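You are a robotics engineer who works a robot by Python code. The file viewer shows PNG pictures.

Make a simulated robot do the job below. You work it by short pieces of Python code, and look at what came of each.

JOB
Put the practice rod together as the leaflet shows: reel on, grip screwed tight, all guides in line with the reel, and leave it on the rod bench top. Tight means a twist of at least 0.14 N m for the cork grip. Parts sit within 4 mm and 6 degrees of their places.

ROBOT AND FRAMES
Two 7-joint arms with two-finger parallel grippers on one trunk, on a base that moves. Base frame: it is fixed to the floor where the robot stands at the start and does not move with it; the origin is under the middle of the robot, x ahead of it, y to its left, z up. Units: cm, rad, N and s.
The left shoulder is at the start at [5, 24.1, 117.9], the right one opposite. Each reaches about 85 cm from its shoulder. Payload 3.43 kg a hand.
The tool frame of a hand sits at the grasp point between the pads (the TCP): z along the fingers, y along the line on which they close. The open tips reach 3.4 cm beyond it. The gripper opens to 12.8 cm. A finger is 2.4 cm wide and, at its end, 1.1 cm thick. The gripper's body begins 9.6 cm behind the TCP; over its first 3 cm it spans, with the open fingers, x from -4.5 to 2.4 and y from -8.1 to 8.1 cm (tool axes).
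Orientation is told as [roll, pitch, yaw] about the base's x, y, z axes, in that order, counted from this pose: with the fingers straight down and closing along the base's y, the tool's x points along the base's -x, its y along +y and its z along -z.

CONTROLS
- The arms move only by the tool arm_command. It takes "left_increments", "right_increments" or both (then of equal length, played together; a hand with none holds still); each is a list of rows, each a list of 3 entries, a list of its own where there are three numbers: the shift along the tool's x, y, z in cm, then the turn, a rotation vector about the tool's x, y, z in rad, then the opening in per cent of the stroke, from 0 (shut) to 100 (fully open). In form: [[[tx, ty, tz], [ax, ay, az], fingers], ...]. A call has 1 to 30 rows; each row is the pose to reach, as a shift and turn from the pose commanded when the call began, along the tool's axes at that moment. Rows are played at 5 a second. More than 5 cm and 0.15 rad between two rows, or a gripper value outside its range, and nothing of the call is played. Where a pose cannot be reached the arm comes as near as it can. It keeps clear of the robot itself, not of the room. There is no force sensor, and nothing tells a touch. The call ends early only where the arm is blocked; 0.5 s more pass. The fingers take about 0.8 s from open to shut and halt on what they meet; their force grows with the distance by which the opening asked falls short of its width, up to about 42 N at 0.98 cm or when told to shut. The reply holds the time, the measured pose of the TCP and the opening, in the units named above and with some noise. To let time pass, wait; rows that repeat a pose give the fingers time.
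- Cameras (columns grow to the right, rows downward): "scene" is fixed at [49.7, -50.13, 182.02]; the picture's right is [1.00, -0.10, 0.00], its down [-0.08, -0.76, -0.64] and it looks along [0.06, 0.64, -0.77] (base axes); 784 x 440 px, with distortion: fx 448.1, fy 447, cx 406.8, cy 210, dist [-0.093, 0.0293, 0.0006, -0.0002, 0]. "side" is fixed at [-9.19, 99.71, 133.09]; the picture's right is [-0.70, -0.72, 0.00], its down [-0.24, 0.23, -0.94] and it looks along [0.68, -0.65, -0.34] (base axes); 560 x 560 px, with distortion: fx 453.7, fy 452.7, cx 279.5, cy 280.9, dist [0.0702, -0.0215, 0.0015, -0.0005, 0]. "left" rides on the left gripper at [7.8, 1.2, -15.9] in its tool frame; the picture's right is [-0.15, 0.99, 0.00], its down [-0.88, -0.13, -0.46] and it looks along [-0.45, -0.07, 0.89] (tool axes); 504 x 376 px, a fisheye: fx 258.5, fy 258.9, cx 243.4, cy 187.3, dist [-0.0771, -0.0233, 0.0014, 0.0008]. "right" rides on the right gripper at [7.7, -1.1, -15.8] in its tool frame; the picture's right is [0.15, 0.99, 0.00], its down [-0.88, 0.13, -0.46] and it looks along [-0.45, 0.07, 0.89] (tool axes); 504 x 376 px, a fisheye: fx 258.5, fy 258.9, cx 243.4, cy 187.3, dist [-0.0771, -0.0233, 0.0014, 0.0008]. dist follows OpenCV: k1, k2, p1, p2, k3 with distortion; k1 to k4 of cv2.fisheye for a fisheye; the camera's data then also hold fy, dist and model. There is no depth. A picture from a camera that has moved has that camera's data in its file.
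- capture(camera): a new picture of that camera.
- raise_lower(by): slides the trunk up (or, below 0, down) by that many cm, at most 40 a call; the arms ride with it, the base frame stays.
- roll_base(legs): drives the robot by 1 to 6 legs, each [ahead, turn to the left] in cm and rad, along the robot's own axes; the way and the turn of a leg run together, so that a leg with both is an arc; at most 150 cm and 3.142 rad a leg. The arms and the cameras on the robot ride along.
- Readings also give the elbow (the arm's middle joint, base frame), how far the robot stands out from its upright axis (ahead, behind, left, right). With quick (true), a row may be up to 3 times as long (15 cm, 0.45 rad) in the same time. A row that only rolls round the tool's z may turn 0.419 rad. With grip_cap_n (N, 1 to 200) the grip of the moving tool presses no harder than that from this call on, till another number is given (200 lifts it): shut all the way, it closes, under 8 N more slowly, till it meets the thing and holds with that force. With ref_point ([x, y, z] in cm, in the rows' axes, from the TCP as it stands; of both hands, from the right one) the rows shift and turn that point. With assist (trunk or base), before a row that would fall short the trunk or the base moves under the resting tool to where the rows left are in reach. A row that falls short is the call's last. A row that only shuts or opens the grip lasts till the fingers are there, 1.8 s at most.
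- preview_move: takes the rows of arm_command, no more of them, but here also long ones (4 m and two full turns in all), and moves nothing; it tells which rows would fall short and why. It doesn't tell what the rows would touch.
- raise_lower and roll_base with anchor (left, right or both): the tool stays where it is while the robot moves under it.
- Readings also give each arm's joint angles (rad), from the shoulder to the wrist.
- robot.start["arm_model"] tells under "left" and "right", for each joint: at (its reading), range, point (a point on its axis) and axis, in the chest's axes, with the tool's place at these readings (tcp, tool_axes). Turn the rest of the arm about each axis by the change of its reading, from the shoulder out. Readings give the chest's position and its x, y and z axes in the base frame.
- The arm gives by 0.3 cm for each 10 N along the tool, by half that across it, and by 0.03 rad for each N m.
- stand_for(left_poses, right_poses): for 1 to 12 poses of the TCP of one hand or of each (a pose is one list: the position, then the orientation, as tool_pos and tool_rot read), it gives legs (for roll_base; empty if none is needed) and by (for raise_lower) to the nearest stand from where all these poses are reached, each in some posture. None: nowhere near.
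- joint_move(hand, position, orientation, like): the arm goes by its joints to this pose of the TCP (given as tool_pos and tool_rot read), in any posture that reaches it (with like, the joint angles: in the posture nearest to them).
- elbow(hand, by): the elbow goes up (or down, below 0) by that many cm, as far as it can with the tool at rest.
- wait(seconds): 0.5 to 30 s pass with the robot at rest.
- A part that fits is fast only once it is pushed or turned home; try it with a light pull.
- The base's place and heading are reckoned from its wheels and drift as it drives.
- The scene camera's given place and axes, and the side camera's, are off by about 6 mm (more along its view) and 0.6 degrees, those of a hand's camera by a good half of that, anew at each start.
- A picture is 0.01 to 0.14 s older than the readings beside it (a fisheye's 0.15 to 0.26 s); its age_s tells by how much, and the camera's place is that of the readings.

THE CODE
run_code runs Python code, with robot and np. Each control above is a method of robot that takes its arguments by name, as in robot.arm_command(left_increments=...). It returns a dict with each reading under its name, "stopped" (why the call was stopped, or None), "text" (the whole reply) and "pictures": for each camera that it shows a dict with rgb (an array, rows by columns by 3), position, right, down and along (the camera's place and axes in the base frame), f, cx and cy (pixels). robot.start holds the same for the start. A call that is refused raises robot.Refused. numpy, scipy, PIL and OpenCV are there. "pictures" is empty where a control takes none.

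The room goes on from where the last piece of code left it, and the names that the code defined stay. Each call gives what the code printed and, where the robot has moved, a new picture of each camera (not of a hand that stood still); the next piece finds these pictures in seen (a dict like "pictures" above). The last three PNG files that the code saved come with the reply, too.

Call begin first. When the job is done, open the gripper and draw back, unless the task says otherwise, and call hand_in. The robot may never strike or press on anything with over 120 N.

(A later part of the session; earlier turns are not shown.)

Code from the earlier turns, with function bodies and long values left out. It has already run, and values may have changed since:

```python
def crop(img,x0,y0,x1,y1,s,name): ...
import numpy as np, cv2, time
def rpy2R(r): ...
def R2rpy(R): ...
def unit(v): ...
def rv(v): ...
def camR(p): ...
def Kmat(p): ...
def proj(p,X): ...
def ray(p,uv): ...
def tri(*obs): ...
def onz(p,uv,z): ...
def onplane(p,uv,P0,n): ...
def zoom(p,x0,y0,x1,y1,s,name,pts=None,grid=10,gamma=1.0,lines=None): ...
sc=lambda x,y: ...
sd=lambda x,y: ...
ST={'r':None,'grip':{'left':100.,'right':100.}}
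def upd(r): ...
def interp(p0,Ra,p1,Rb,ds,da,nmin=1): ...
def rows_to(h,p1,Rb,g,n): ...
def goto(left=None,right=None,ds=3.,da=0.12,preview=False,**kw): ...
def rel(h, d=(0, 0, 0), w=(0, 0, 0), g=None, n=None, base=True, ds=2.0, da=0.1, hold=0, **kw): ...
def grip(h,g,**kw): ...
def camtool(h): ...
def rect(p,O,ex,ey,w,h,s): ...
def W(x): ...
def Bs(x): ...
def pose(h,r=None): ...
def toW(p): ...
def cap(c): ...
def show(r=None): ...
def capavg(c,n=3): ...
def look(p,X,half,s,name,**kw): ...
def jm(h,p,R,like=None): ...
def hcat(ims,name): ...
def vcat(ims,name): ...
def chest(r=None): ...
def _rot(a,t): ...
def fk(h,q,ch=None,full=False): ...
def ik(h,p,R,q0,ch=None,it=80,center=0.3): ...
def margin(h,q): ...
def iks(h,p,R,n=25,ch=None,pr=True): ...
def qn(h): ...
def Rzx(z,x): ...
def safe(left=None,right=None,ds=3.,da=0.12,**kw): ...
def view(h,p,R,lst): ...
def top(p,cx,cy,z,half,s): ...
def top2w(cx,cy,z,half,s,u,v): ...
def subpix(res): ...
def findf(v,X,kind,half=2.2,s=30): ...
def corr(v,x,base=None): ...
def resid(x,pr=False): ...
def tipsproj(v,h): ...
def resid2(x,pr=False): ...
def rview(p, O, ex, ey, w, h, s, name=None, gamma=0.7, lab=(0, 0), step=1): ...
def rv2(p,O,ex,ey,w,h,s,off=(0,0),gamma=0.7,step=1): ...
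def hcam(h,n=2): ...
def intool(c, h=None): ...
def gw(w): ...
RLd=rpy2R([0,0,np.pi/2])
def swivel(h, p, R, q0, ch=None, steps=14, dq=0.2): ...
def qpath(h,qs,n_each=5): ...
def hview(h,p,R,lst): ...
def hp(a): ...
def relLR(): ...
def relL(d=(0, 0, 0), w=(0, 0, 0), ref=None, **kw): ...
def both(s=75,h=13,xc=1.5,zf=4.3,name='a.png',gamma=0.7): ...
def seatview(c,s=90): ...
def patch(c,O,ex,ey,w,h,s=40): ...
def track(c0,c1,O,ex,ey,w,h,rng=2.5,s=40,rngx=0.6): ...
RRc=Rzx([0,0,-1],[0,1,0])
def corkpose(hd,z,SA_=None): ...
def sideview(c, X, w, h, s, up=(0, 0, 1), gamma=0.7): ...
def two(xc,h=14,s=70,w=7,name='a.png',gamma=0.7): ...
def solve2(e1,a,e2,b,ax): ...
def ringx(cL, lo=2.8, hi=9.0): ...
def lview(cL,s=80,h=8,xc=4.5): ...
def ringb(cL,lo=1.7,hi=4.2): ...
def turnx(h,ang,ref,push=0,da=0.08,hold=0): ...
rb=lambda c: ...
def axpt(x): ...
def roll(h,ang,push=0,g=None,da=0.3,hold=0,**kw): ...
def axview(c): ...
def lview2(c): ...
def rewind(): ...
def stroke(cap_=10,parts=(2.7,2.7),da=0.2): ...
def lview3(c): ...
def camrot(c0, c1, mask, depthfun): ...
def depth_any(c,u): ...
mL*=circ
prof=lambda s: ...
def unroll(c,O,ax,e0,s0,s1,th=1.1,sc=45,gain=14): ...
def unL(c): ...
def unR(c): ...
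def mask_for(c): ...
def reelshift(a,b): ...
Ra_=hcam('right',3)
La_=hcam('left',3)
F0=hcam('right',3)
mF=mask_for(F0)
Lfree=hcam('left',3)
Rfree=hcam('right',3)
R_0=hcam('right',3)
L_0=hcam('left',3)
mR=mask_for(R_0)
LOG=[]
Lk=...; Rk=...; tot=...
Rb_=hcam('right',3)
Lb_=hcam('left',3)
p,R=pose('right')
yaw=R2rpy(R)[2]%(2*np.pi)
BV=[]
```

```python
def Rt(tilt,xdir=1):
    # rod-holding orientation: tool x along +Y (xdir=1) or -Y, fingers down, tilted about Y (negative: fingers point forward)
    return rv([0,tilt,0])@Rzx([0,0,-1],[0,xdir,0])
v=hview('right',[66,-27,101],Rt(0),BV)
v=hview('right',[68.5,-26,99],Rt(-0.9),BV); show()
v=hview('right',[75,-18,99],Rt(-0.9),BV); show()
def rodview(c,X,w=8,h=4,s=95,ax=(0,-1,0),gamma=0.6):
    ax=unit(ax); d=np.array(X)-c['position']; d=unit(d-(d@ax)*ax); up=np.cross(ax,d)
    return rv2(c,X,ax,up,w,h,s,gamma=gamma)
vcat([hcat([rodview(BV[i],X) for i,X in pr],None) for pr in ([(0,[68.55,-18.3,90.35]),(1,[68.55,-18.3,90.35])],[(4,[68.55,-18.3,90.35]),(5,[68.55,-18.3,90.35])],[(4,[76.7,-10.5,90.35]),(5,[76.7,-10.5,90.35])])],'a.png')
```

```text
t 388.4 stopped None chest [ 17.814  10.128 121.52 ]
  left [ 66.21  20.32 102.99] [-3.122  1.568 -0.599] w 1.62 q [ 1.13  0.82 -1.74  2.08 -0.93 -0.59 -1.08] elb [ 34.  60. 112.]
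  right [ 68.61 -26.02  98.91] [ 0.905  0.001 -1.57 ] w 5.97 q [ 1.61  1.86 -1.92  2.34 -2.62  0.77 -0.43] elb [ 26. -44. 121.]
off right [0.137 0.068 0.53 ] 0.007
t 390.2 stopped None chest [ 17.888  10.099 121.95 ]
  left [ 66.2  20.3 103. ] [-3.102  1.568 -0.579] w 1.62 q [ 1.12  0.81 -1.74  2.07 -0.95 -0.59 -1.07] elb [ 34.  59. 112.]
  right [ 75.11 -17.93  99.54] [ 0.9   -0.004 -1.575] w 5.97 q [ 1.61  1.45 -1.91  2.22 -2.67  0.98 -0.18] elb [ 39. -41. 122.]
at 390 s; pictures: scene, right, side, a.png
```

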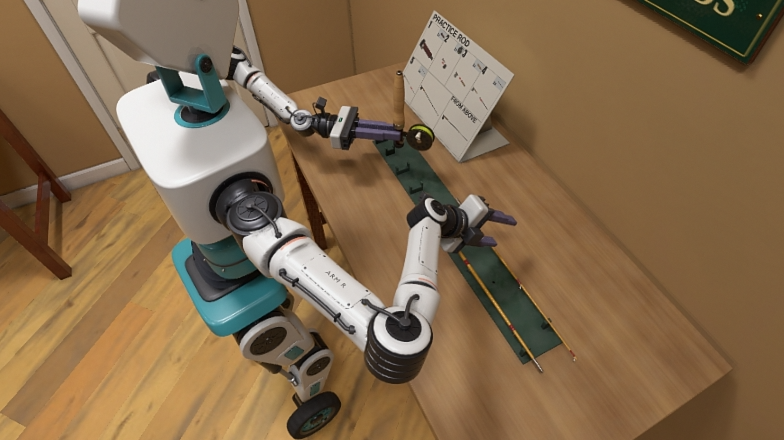

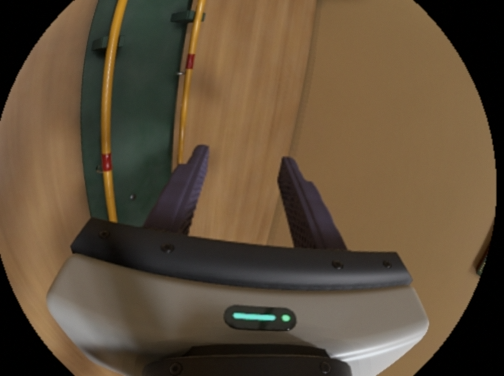

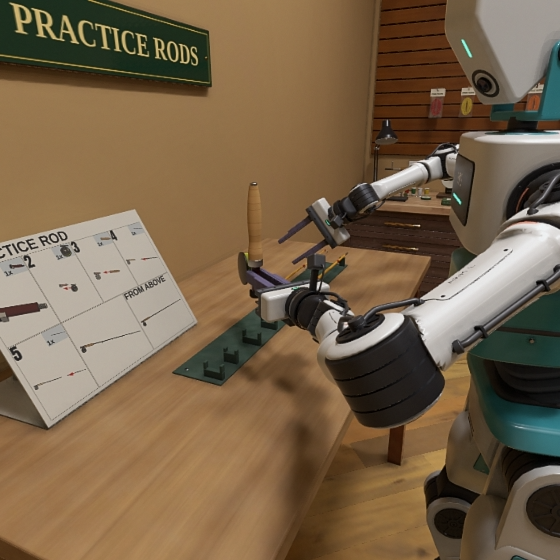

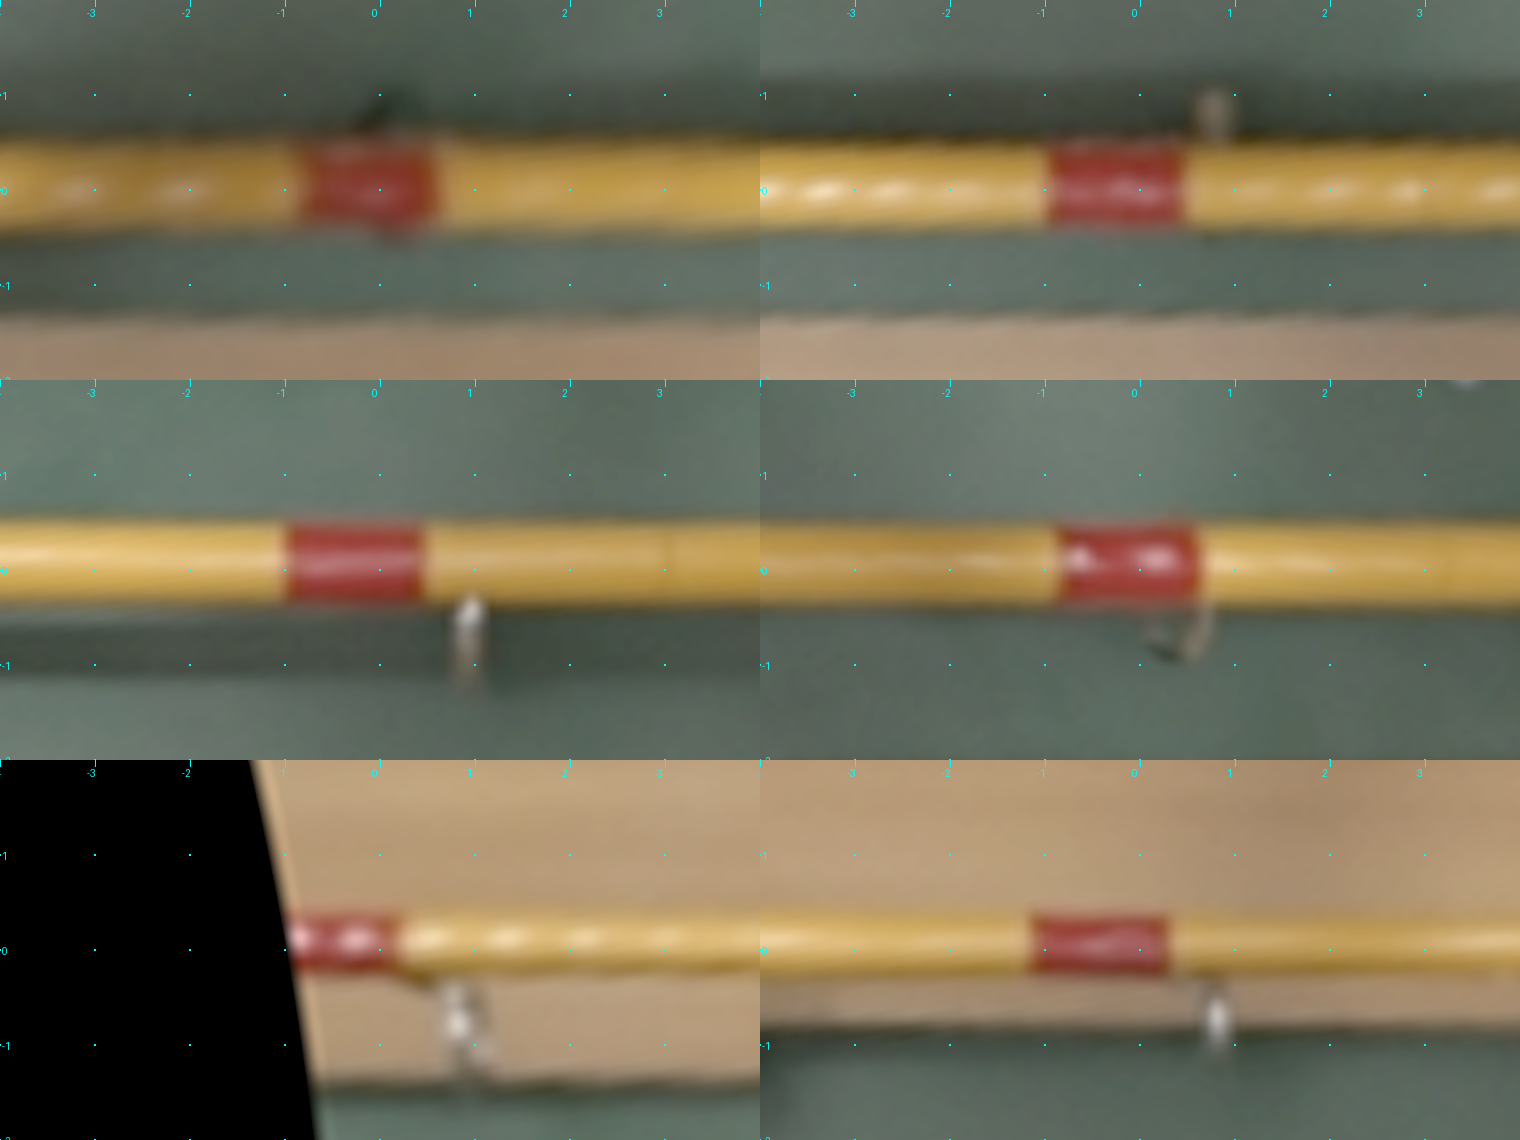

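```python
safe(right=([70,-10,112],RRc)); safe(right=([69.5,-2,114],RRc)); show()
turnx('left',0.4,[0,0.06,2.77]); show()
pl,Rl=pose('left'); SAn=pl+Rl@np.array([0,0.06,2.77]); print(SAn)
hdL=np.arctan2(Rl[1,2],Rl[0,2]); hdR=hdL+np.pi/2-0.14; print(hdL,hdR)
pc,Rc=corkpose(np.radians(85),114,SAn); pc=pc+[1,-14,0]
q,e=ik('right',pc,Rc,[1.45,0.92,-1.55,1.8,0.06,0.53,1.32],center=0); print(q,e); q0=qn('right')
for s_ in np.linspace(0,1,8):
    f=fk('right',q0+(q-q0)*s_,full=True); print(f[0].round(1),f[1][:,2].round(2),f[1][:,0].round(2),f[2][3].round(0))
rows=qpath('right',[q],30); print(robot.preview_move(right_increments=rows)['text'])
```

```text
off right [ 0.177 -0.253 -0.46 ] 0.005
t 393.3 stopped None chest [ 17.972  10.013 122.   ]
  left [ 66.14  20.3  103.04] [-3.059  1.567 -0.536] w 1.62 q [ 1.12  0.81 -1.74  2.07 -0.95 -0.59 -1.08] elb [ 34.  60. 112.]
  right [ 69.41  -1.95 113.87] [ 0.002  0.004 -1.576] w 5.97 q [ 2.01  0.73 -1.7   1.58 -1.24  1.73 -0.51] elb [ 53. -27. 132.]
t 395.3 stopped None chest [ 17.978  10.053 121.97 ]
  left [ 65.81  19.43 103.03] [-2.169  1.569  0.754] w 1.62 q [ 1.03  0.56 -1.74  2.14 -0.68 -1.24 -1.45] elb [ 38.  54. 108.]
  right [ 69.42  -1.93 113.87] [ 0.002  0.004 -1.576] w 5.97 q [ 2.01  0.73 -1.7   1.58 -1.24  1.73 -0.51] elb [ 53. -27. 132.]
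[ 68.497  18.768 103.033]
-0.2190934044085357 1.211702922386361
[ 1.36   1.261 -1.57   1.797  0.086  0.755  1.306] 5.3601505873789375e-05
[ 69.5  -2.1 113.9] [ 0.  0. -1.] [0. 1. 0.] [ 53. -27. 132.]
[ 66.4   0.8 111.3] [-0.17  0.23 -0.96] [0.3  0.94 0.17] [ 53. -29. 130.]
[ 63.9   3.4 110.4] [-0.31  0.45 -0.84] [0.62 0.76 0.19] [ 52. -31. 127.]
[ 62.4   5.5 111. ] [-0.37  0.65 -0.66] [0.86 0.52 0.03] [ 51. -32. 125.]
[ 62.3   6.7 112.3] [-0.36  0.81 -0.46] [ 0.93  0.26 -0.27] [ 50. -34. 123.]
[ 63.7   6.8 113.6] [-0.27  0.93 -0.26] [ 0.78  0.06 -0.62] [ 48. -36. 122.]
[ 66.2   5.7 114.4] [-0.11  0.99 -0.1 ] [ 0.45 -0.04 -0.89] [ 46. -37. 120.]
[ 69.4   3.4 114. ] [0.09 1.   0.  ] [-0. -0. -1.] [ 44. -39. 120.]
every row is in reach
at 395 s; pictures: scene, right, left, side
```

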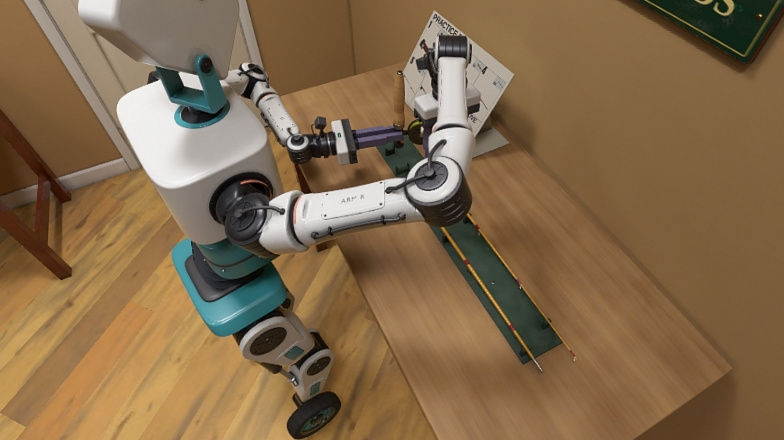

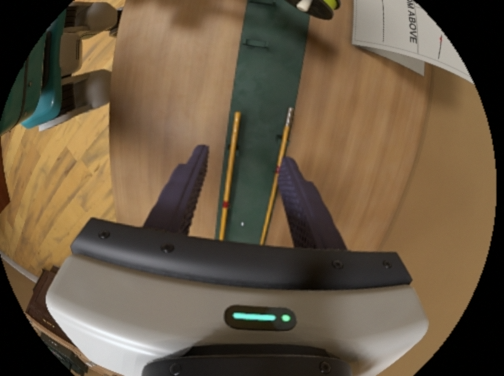

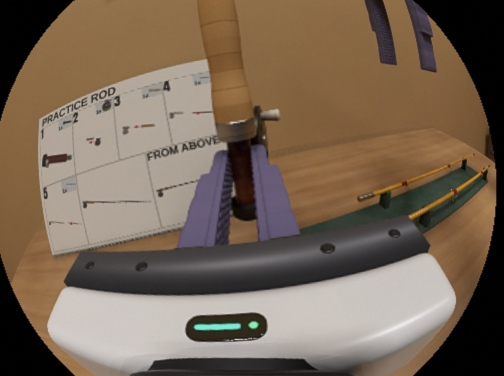

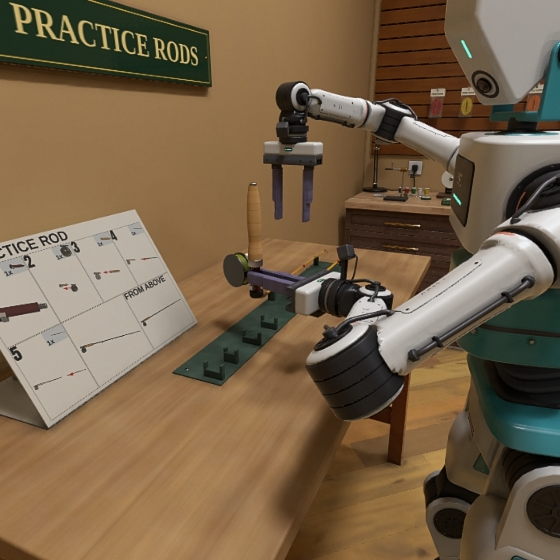

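```python
r=upd(robot.arm_command(right_increments=rows)); print(r['stopped']); show()
zz=np.array([np.cos(hdR),np.sin(hdR),0]); RRh=Rzx(zz,[0,0,-1]); pH=np.r_[SAn[:2],103.03+2.35+5.2]-zz*2.35
safe(right=(pH-zz*7+[0,0,1],RRh),ds=2); safe(right=(pH-zz*4,RRh),ds=1.5); upd(robot.wait(seconds=0.5)); show()
c=hcam('right'); t=intool(c); cL=hcam('left')
rview(t,[5,-2,6.35],[0,-1,0],[-1,0,0],18,24,48,'a.png')
```

```text
None
t 401.6 stopped None chest [ 17.885  10.09  122.71 ]
  left [ 65.82  19.42 103.04] [-2.117  1.569  0.804] w 1.62 q [ 1.01  0.56 -1.75  2.12 -0.7  -1.24 -1.44] elb [ 38.  54. 108.]
  right [ 69.22   3.44 114.26] [-0.52  -1.567  2.004] w 5.97 q [ 1.48  1.25 -1.73  1.79  0.16  0.76  1.24] elb [ 44. -39. 121.]
t 404.5 stopped None chest [ 17.888  10.099 122.71 ]
  left [ 65.81  19.43 103.03] [-2.224  1.569  0.7  ] w 1.62 q [ 1.01  0.56 -1.75  2.12 -0.7  -1.24 -1.44] elb [ 38.  54. 108.]
  right [ 66.46  12.66 110.7 ] [ 2.188 -1.569 -0.969] w 5.97 q [ 0.88  1.11 -1.21  2.13  0.7   0.08  0.48] elb [ 45. -36. 113.]
at 404 s; pictures: scene, right, left, side, a.png
```

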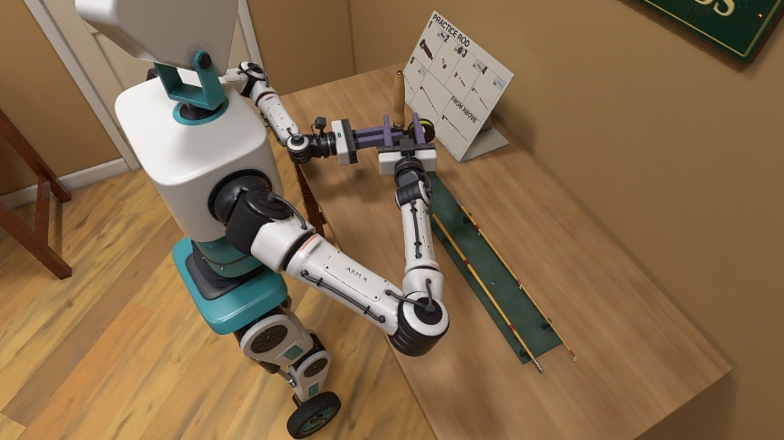

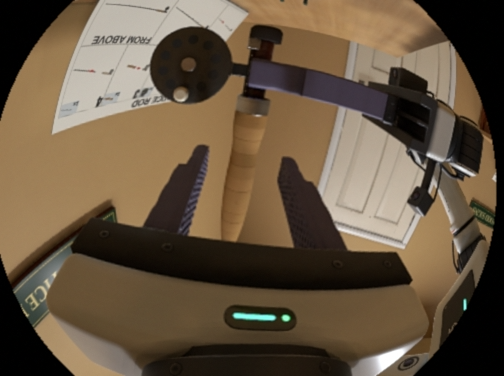

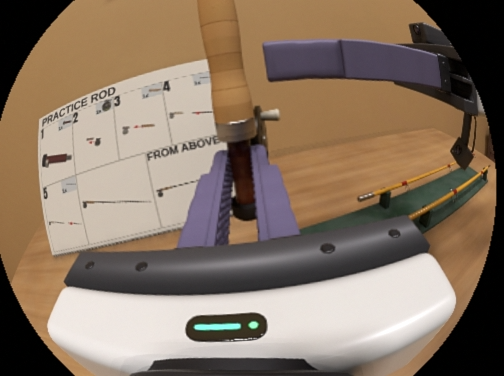

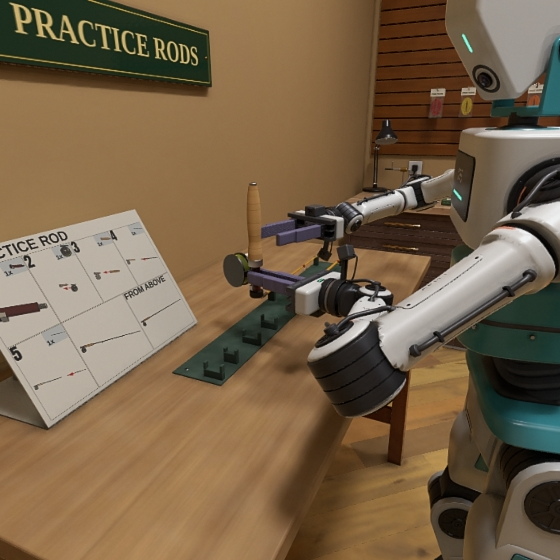

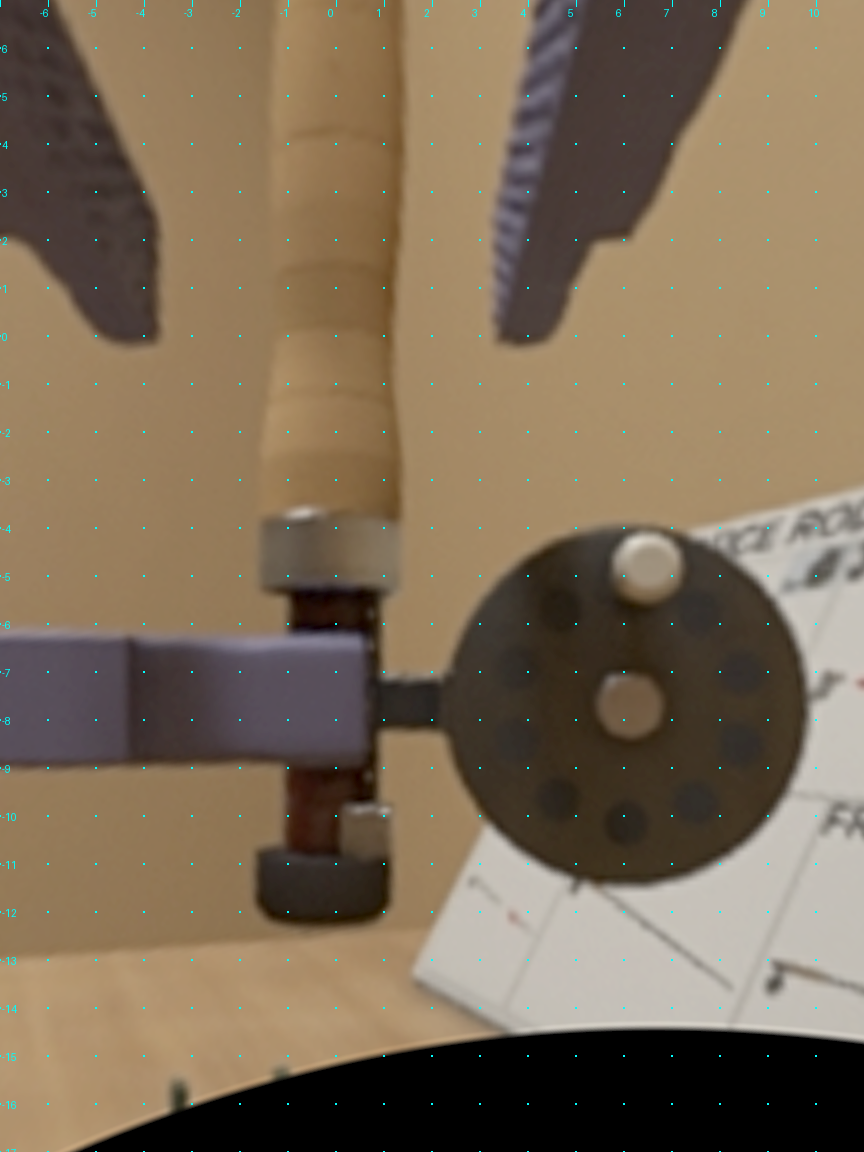

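```python
rel('right',[0,0,3.95],base=False,ds=1); upd(robot.wait(seconds=0.5)); a=hcam('right'); aL=hcam('left')
grip('right',0,grip_cap_n=40); upd(robot.wait(seconds=0.5)); b=hcam('right')
if 2.2<ST['r']['right_grip_width']<2.9:
    grip('left',gw(4.5)); upd(robot.wait(seconds=1)); c=hcam('right')
show()
hcat([rview(intool(v),[5,-3.5,2.35],[0,-1,0],[-1,0,0],14,20,36) for v in(a,b,c)],'a.png')
```

```text
right width 2.48
left width 4.53
t 409.9 stopped None chest [ 17.888  10.099 122.71 ]
  left [ 65.61  19.37 103.04] [-2.871  1.567  0.049] w 4.53 q [ 1.01  0.56 -1.75  2.12 -0.7  -1.24 -1.44] elb [ 38.  54. 108.]
  right [ 68.02  16.66 110.42] [ 1.232 -1.57  -0.017] w 2.41 q [ 0.88  0.95 -1.17  2.05  0.69 -0.02  0.46] elb [ 48. -33. 111.]
at 410 s; pictures: scene, right, left, side, a.png
```

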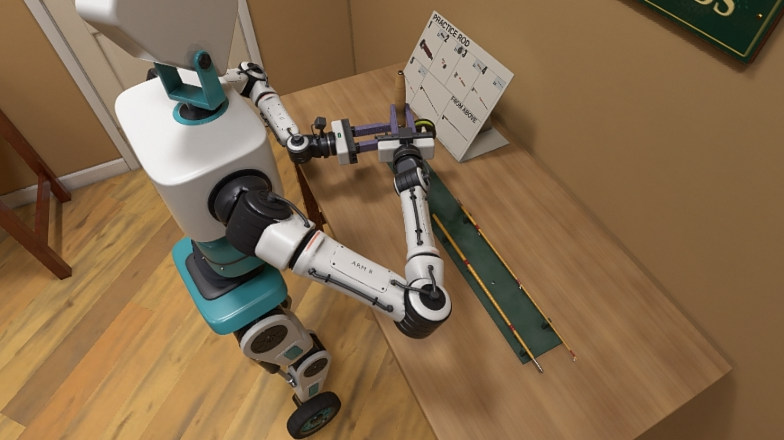

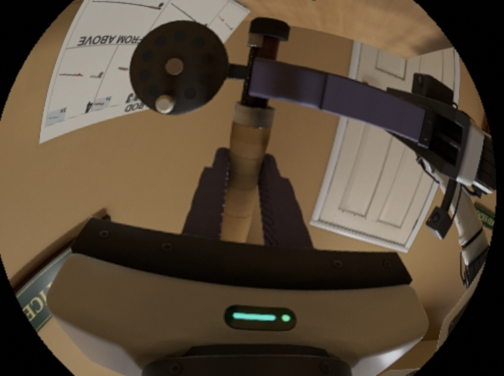

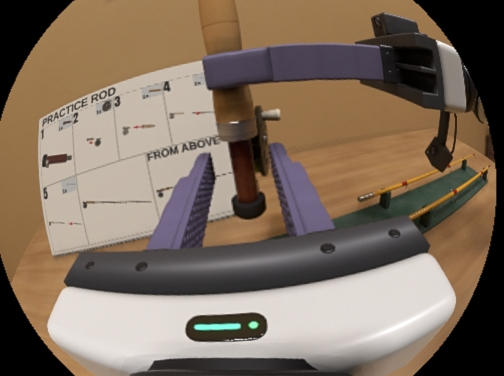

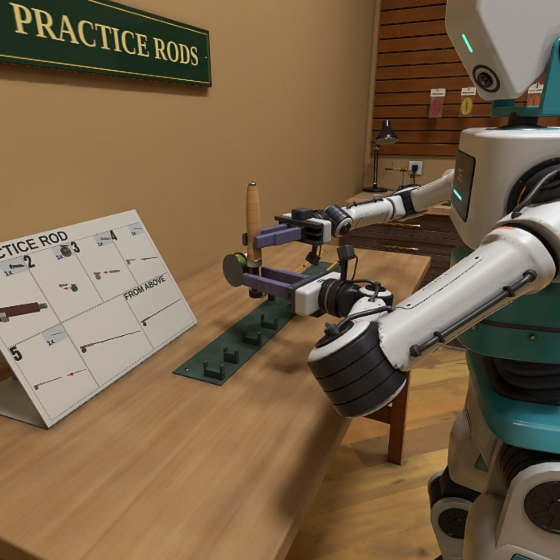

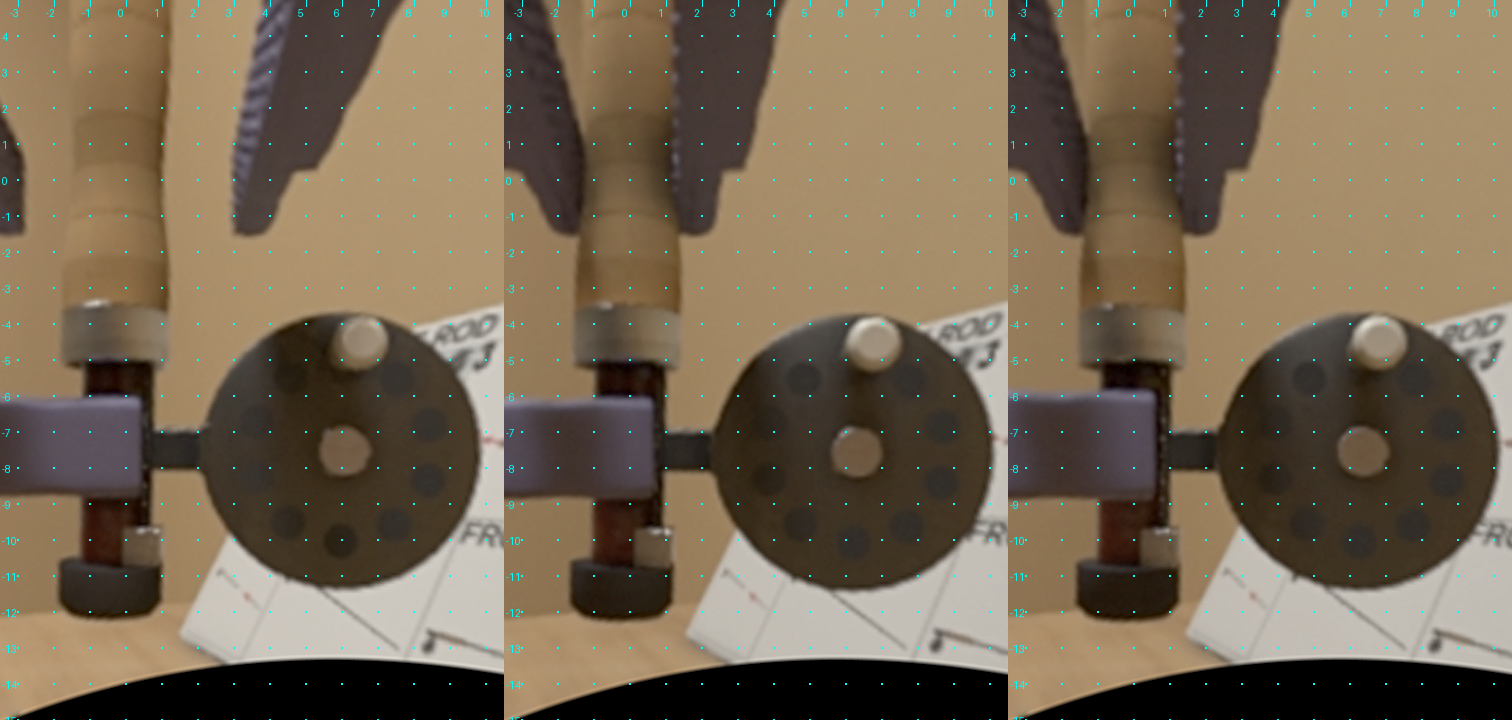

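```python
grip('left',gw(7))
pl,Rl=pose('left'); rel('right',Rl[:,2]*3.5,ds=1); rel('left',[0,0,-1.5],base=False); upd(robot.wait(seconds=0.5)); show()
cL=hcam('left'); cR=hcam('right'); tL=intool(cL,'right'); print(tL['position'])
HL=[cL]
hcat([rview(tL,[4,0,2.35],[0,0,-1],[-1,0,0],9,20,55),rview(tL,[7.5,-5.8,2.35],[0,0,-1],[-1,0,0],9,12,70)],'a.png')
```

```text
left width 7.02
t 413.5 stopped None chest [ 17.888  10.099 122.71 ]
  left [ 64.25  19.76 102.96] [-2.851  1.567  0.068] w 7.02 q [ 1.    0.58 -1.76  2.17 -0.73 -1.26 -1.45] elb [ 37.  54. 108.]
  right [ 71.27  15.87 110.5 ] [ 1.22  -1.568 -0.008] w 2.41 q [ 1.08  0.96 -1.37  1.93  0.71  0.11  0.53] elb [ 49. -33. 114.]
[ 0.247 23.586 -2.274]
at 413 s; pictures: scene, right, left, side, a.png
```

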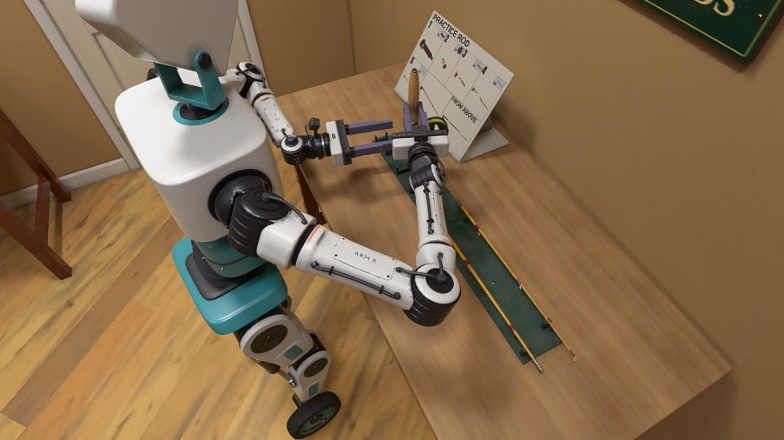

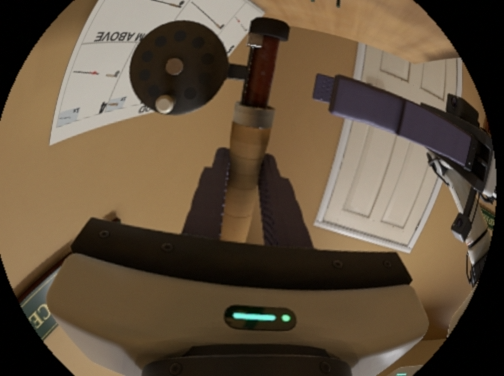

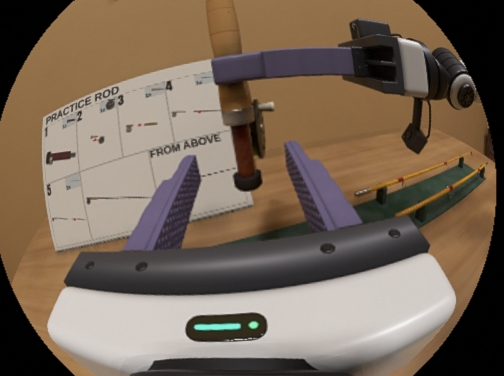

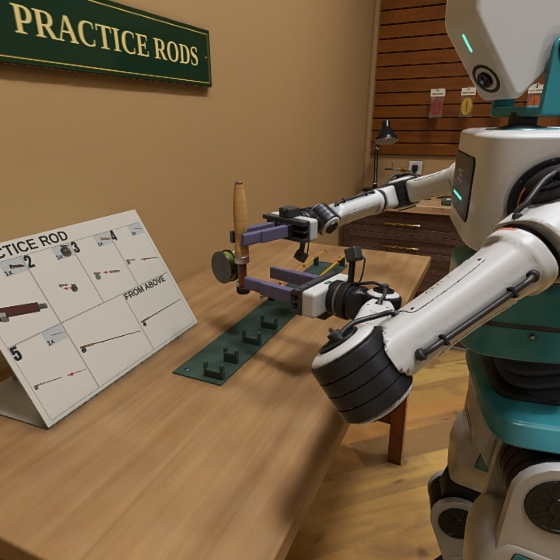

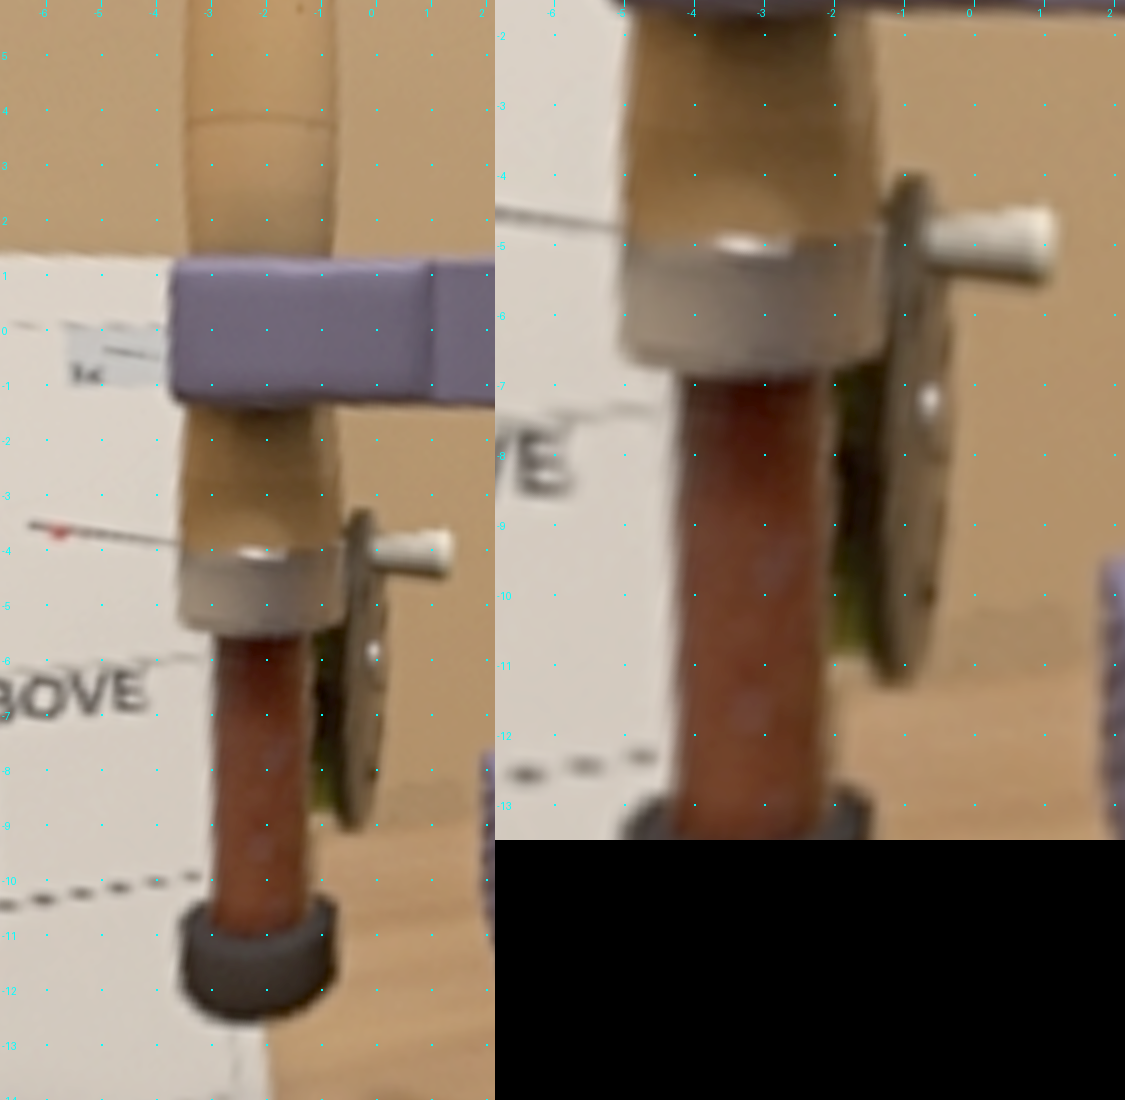

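```python
pl,Rl=pose('left')
safe(left=([64,44,108],Rzx([0.95,-0.3,0],[0,0,1])))
safe(left=([62,52,110],RLd)); show()
rel('right',[0,-4,4]); 
q,e=ik('right',[62,12,112],RRc,[1.8,0.45,-1.5,1.6,-1.4,1.7,-0.3],center=0); print(q,e); q0=qn('right')
for s_ in np.linspace(0,1,8):
    f=fk('right',q0+(q-q0)*s_,full=True); print(f[0].round(1),f[1][:,2].round(2),f[1][:,0].round(2),f[2][3].round(0))
rows=qpath('right',[q],30); print(robot.preview_move(right_increments=rows)['text'])
```

```text
off left [ 0.001 -0.32   0.2  ] 0.007
t 419.8 stopped None chest [ 17.944  10.131 122.16 ]
  left [ 62.    51.68 110.2 ] [-0.002  0.003  1.565] w 7.02 q [ 1.71  0.86 -1.41  1.44 -1.51  1.84 -1.19] elb [ 35.  61. 126.]
  right [ 71.29  15.85 110.49] [-1.677 -1.571  2.89 ] w 2.41 q [ 1.1   0.96 -1.38  1.94  0.73  0.1   0.52] elb [ 50. -33. 114.]
[ 1.833  0.409 -1.477  1.652 -1.312  1.745 -0.093] 5.1637710860284326e-05
[ 71.2  11.8 114.7] [ 0.35  0.94 -0.  ] [-0.  0. -1.] [ 48. -36. 119.]
[ 66.3  16.1 120.3] [0.08 0.99 0.13] [ 0.46  0.08 -0.88] [ 50. -34. 120.]
[ 59.8  18.7 122.3] [-0.23  0.97  0.09] [ 0.77  0.24 -0.59] [ 52. -31. 121.]
[ 54.3  19.6 120.8] [-0.48  0.87 -0.1 ] [ 0.86  0.46 -0.22] [ 54. -29. 122.]
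[ 51.5  18.8 117. ] [-0.6   0.7  -0.39] [0.73 0.67 0.08] [ 56. -26. 124.]
[ 52.3  17.  113. ] [-0.53  0.48 -0.69] [0.47 0.85 0.23] [ 57. -23. 126.]
[ 56.4  14.5 110.9] [-0.31  0.24 -0.92] [0.19 0.96 0.19] [ 57. -20. 128.]
[ 62.  12. 112.] [-0.  0. -1.] [ 0.  1. -0.] [ 57. -17. 130.]
right hand would fall short: row 28, 29, 30 (row 28: joint 4 at its end (1 is at the shoulder); short by 0.5 cm and 2.81 rad; another posture of the arm reaches the last pose; with assist the robot looks for a place from which the rows are in reach)
at 421 s; pictures: scene, right, left, side
```

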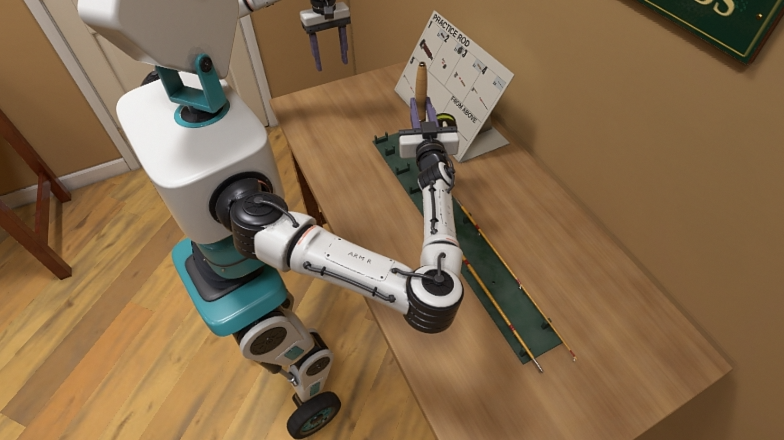

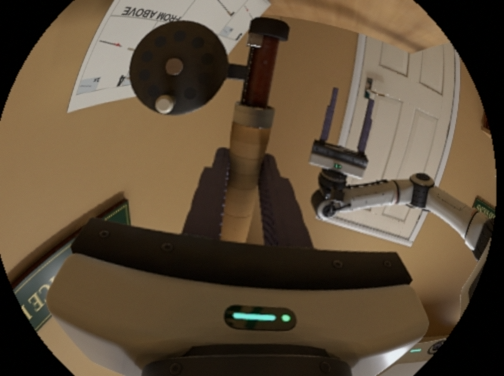

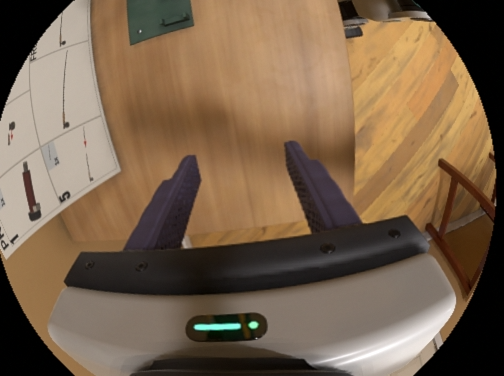

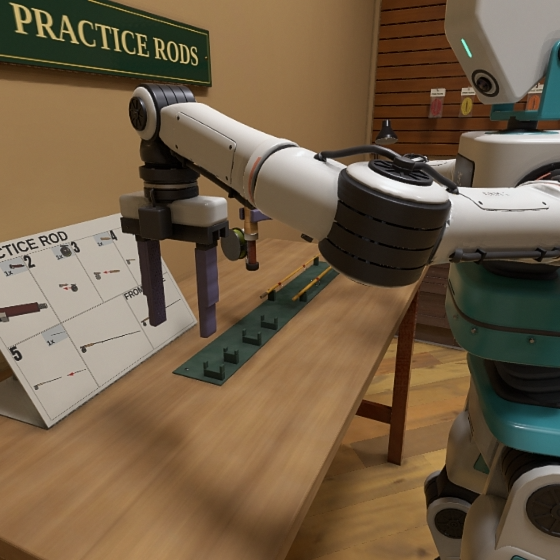

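```python
r=safe(right=([68,9,115],Rzx([-0.1,0.96,-0.25],[0.8,0.1,-0.6])),da=0.1); show()
if r: r=safe(right=([65,9,113],Rzx([-0.3,0.45,-0.84],[0.62,0.76,0.19])),da=0.1); show()
if r: r=safe(right=([58,16,104],RRc),da=0.1); show()
c=hcam('right'); rview(intool(c),[5,-3.5,2.35],[0,-1,0],[-1,0,0],14,20,36,'a.png')
```

```text
t 423.8 stopped None chest [ 17.905  10.168 122.16 ]
  left [ 61.98  51.7  110.19] [-0.004  0.004  1.568] w 7.02 q [ 1.71  0.86 -1.41  1.44 -1.51  1.84 -1.18] elb [ 34.  61. 125.]
  right [ 68.22   8.95 115.03] [-1.26  -0.592  3.061] w 2.41 q [ 1.82  1.05 -1.93  1.72 -0.1   0.81  0.64] elb [ 49. -35. 125.]
t 427.1 stopped None chest [ 17.905  10.168 122.18 ]
  left [ 62.12  51.69 110.11] [-0.004  0.004  1.568] w 7.02 q [ 1.71  0.86 -1.41  1.44 -1.51  1.84 -1.19] elb [ 34.  61. 126.]
  right [ 64.88   8.99 112.93] [-0.544  0.187 -2.248] w 2.41 q [ 2.03  0.68 -1.91  1.52 -0.68  1.35 -0.03] elb [ 54. -26. 132.]
t 429.4 stopped None chest [ 17.879  10.157 122.23 ]
  left [ 62.13  51.66 110.12] [-0.003  0.003  1.566] w 7.02 q [ 1.71  0.86 -1.41  1.44 -1.51  1.84 -1.19] elb [ 34.  61. 125.]
  right [ 58.05  15.84 104.11] [-0.001  0.004 -1.572] w 2.41 q [ 2.1   0.24 -2.    1.76 -1.09  1.22 -0.04] elb [ 55. -12. 137.]
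at 429 s; pictures: scene, right, side, a.png
```

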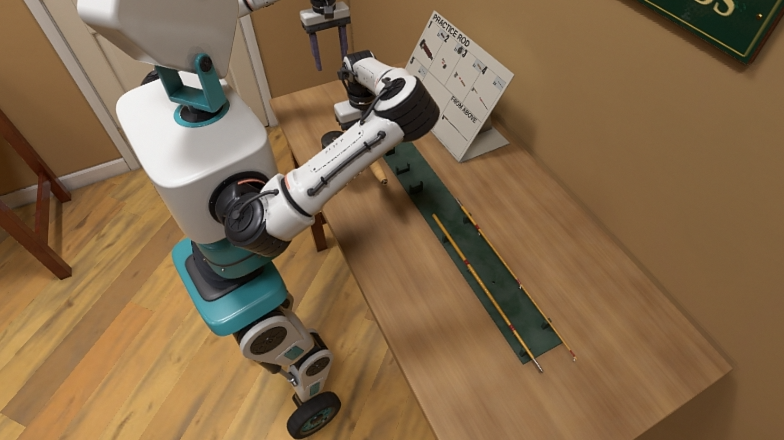

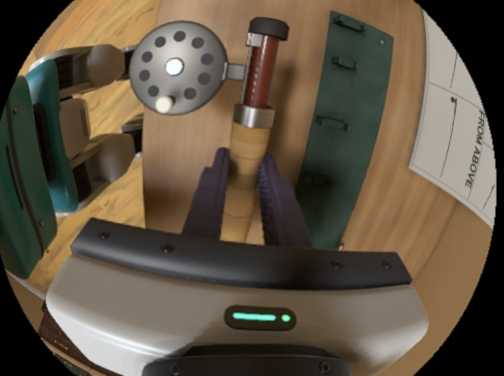

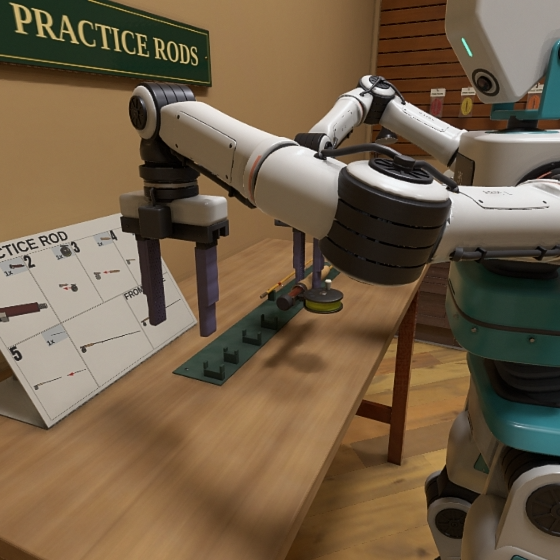

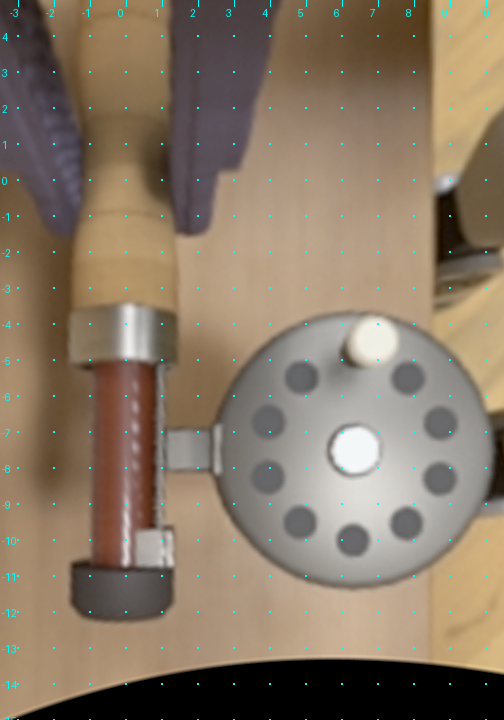

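```python
safe(right=([58.3,19,94],RRc),ds=2); upd(robot.wait(seconds=0.5)); c=hcam('right'); print(c['tool'][0])
rel('right',[0,0,91.1-c['tool'][0][2]],ds=0.7); upd(robot.wait(seconds=0.5)); a=hcam('right'); print(a['tool'][0])
rel('right',[0,0,-0.4],ds=0.15); upd(robot.wait(seconds=0.5)); b=hcam('right'); print(b['tool'][0])
print(track(intool(a),intool(b),[7.5,-5.8,0.8],[0,-1,0],[-1,0,0],5,5,rng=0.6))
grip('right',gw(3.0)); upd(robot.wait(seconds=0.5)); grip('right',gw(5)); c=hcam('right')
print(track(intool(b),intool(c),[7.5,-5.8,0.8],[0,-1,0],[-1,0,0],5,5,rng=0.6))
rel('right',[0,0,4],ds=1.5); rel('right',[0,0,5]); upd(robot.wait(seconds=0.5)); d=hcam('right'); show()
hcat([rview(intool(v),[5,-3.5,2.1],[0,-1,0],[-1,0,0],14,20,36) for v in(a,b,c)],'a.png')
rview(d,[56,19,88.5],[0,-1,0],[1,0,0],28,15,50,'b.png')
```

```text
[58.182 18.876 94.046]
[58.173 19.114 90.814]
[58.249 19.275 90.768]
[0.001 0.001 1.   ]
right width 3.03
right width 5.05
[ 0.032 -0.055  0.958]
t 440.2 stopped None chest [ 17.877  10.179 122.25 ]
  left [ 62.12  51.68 110.11] [-0.006  0.005  1.568] w 7.02 q [ 1.71  0.86 -1.41  1.44 -1.51  1.84 -1.19] elb [ 34.  61. 125.]
  right [58.07 19.18 99.58] [ 0.     0.003 -1.577] w 5.05 q [ 2.    0.12 -2.02  1.67 -1.16  1.16 -0.  ] elb [ 56.  -9. 134.]
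at 440 s; pictures: scene, right, side, a.png, b.png
```

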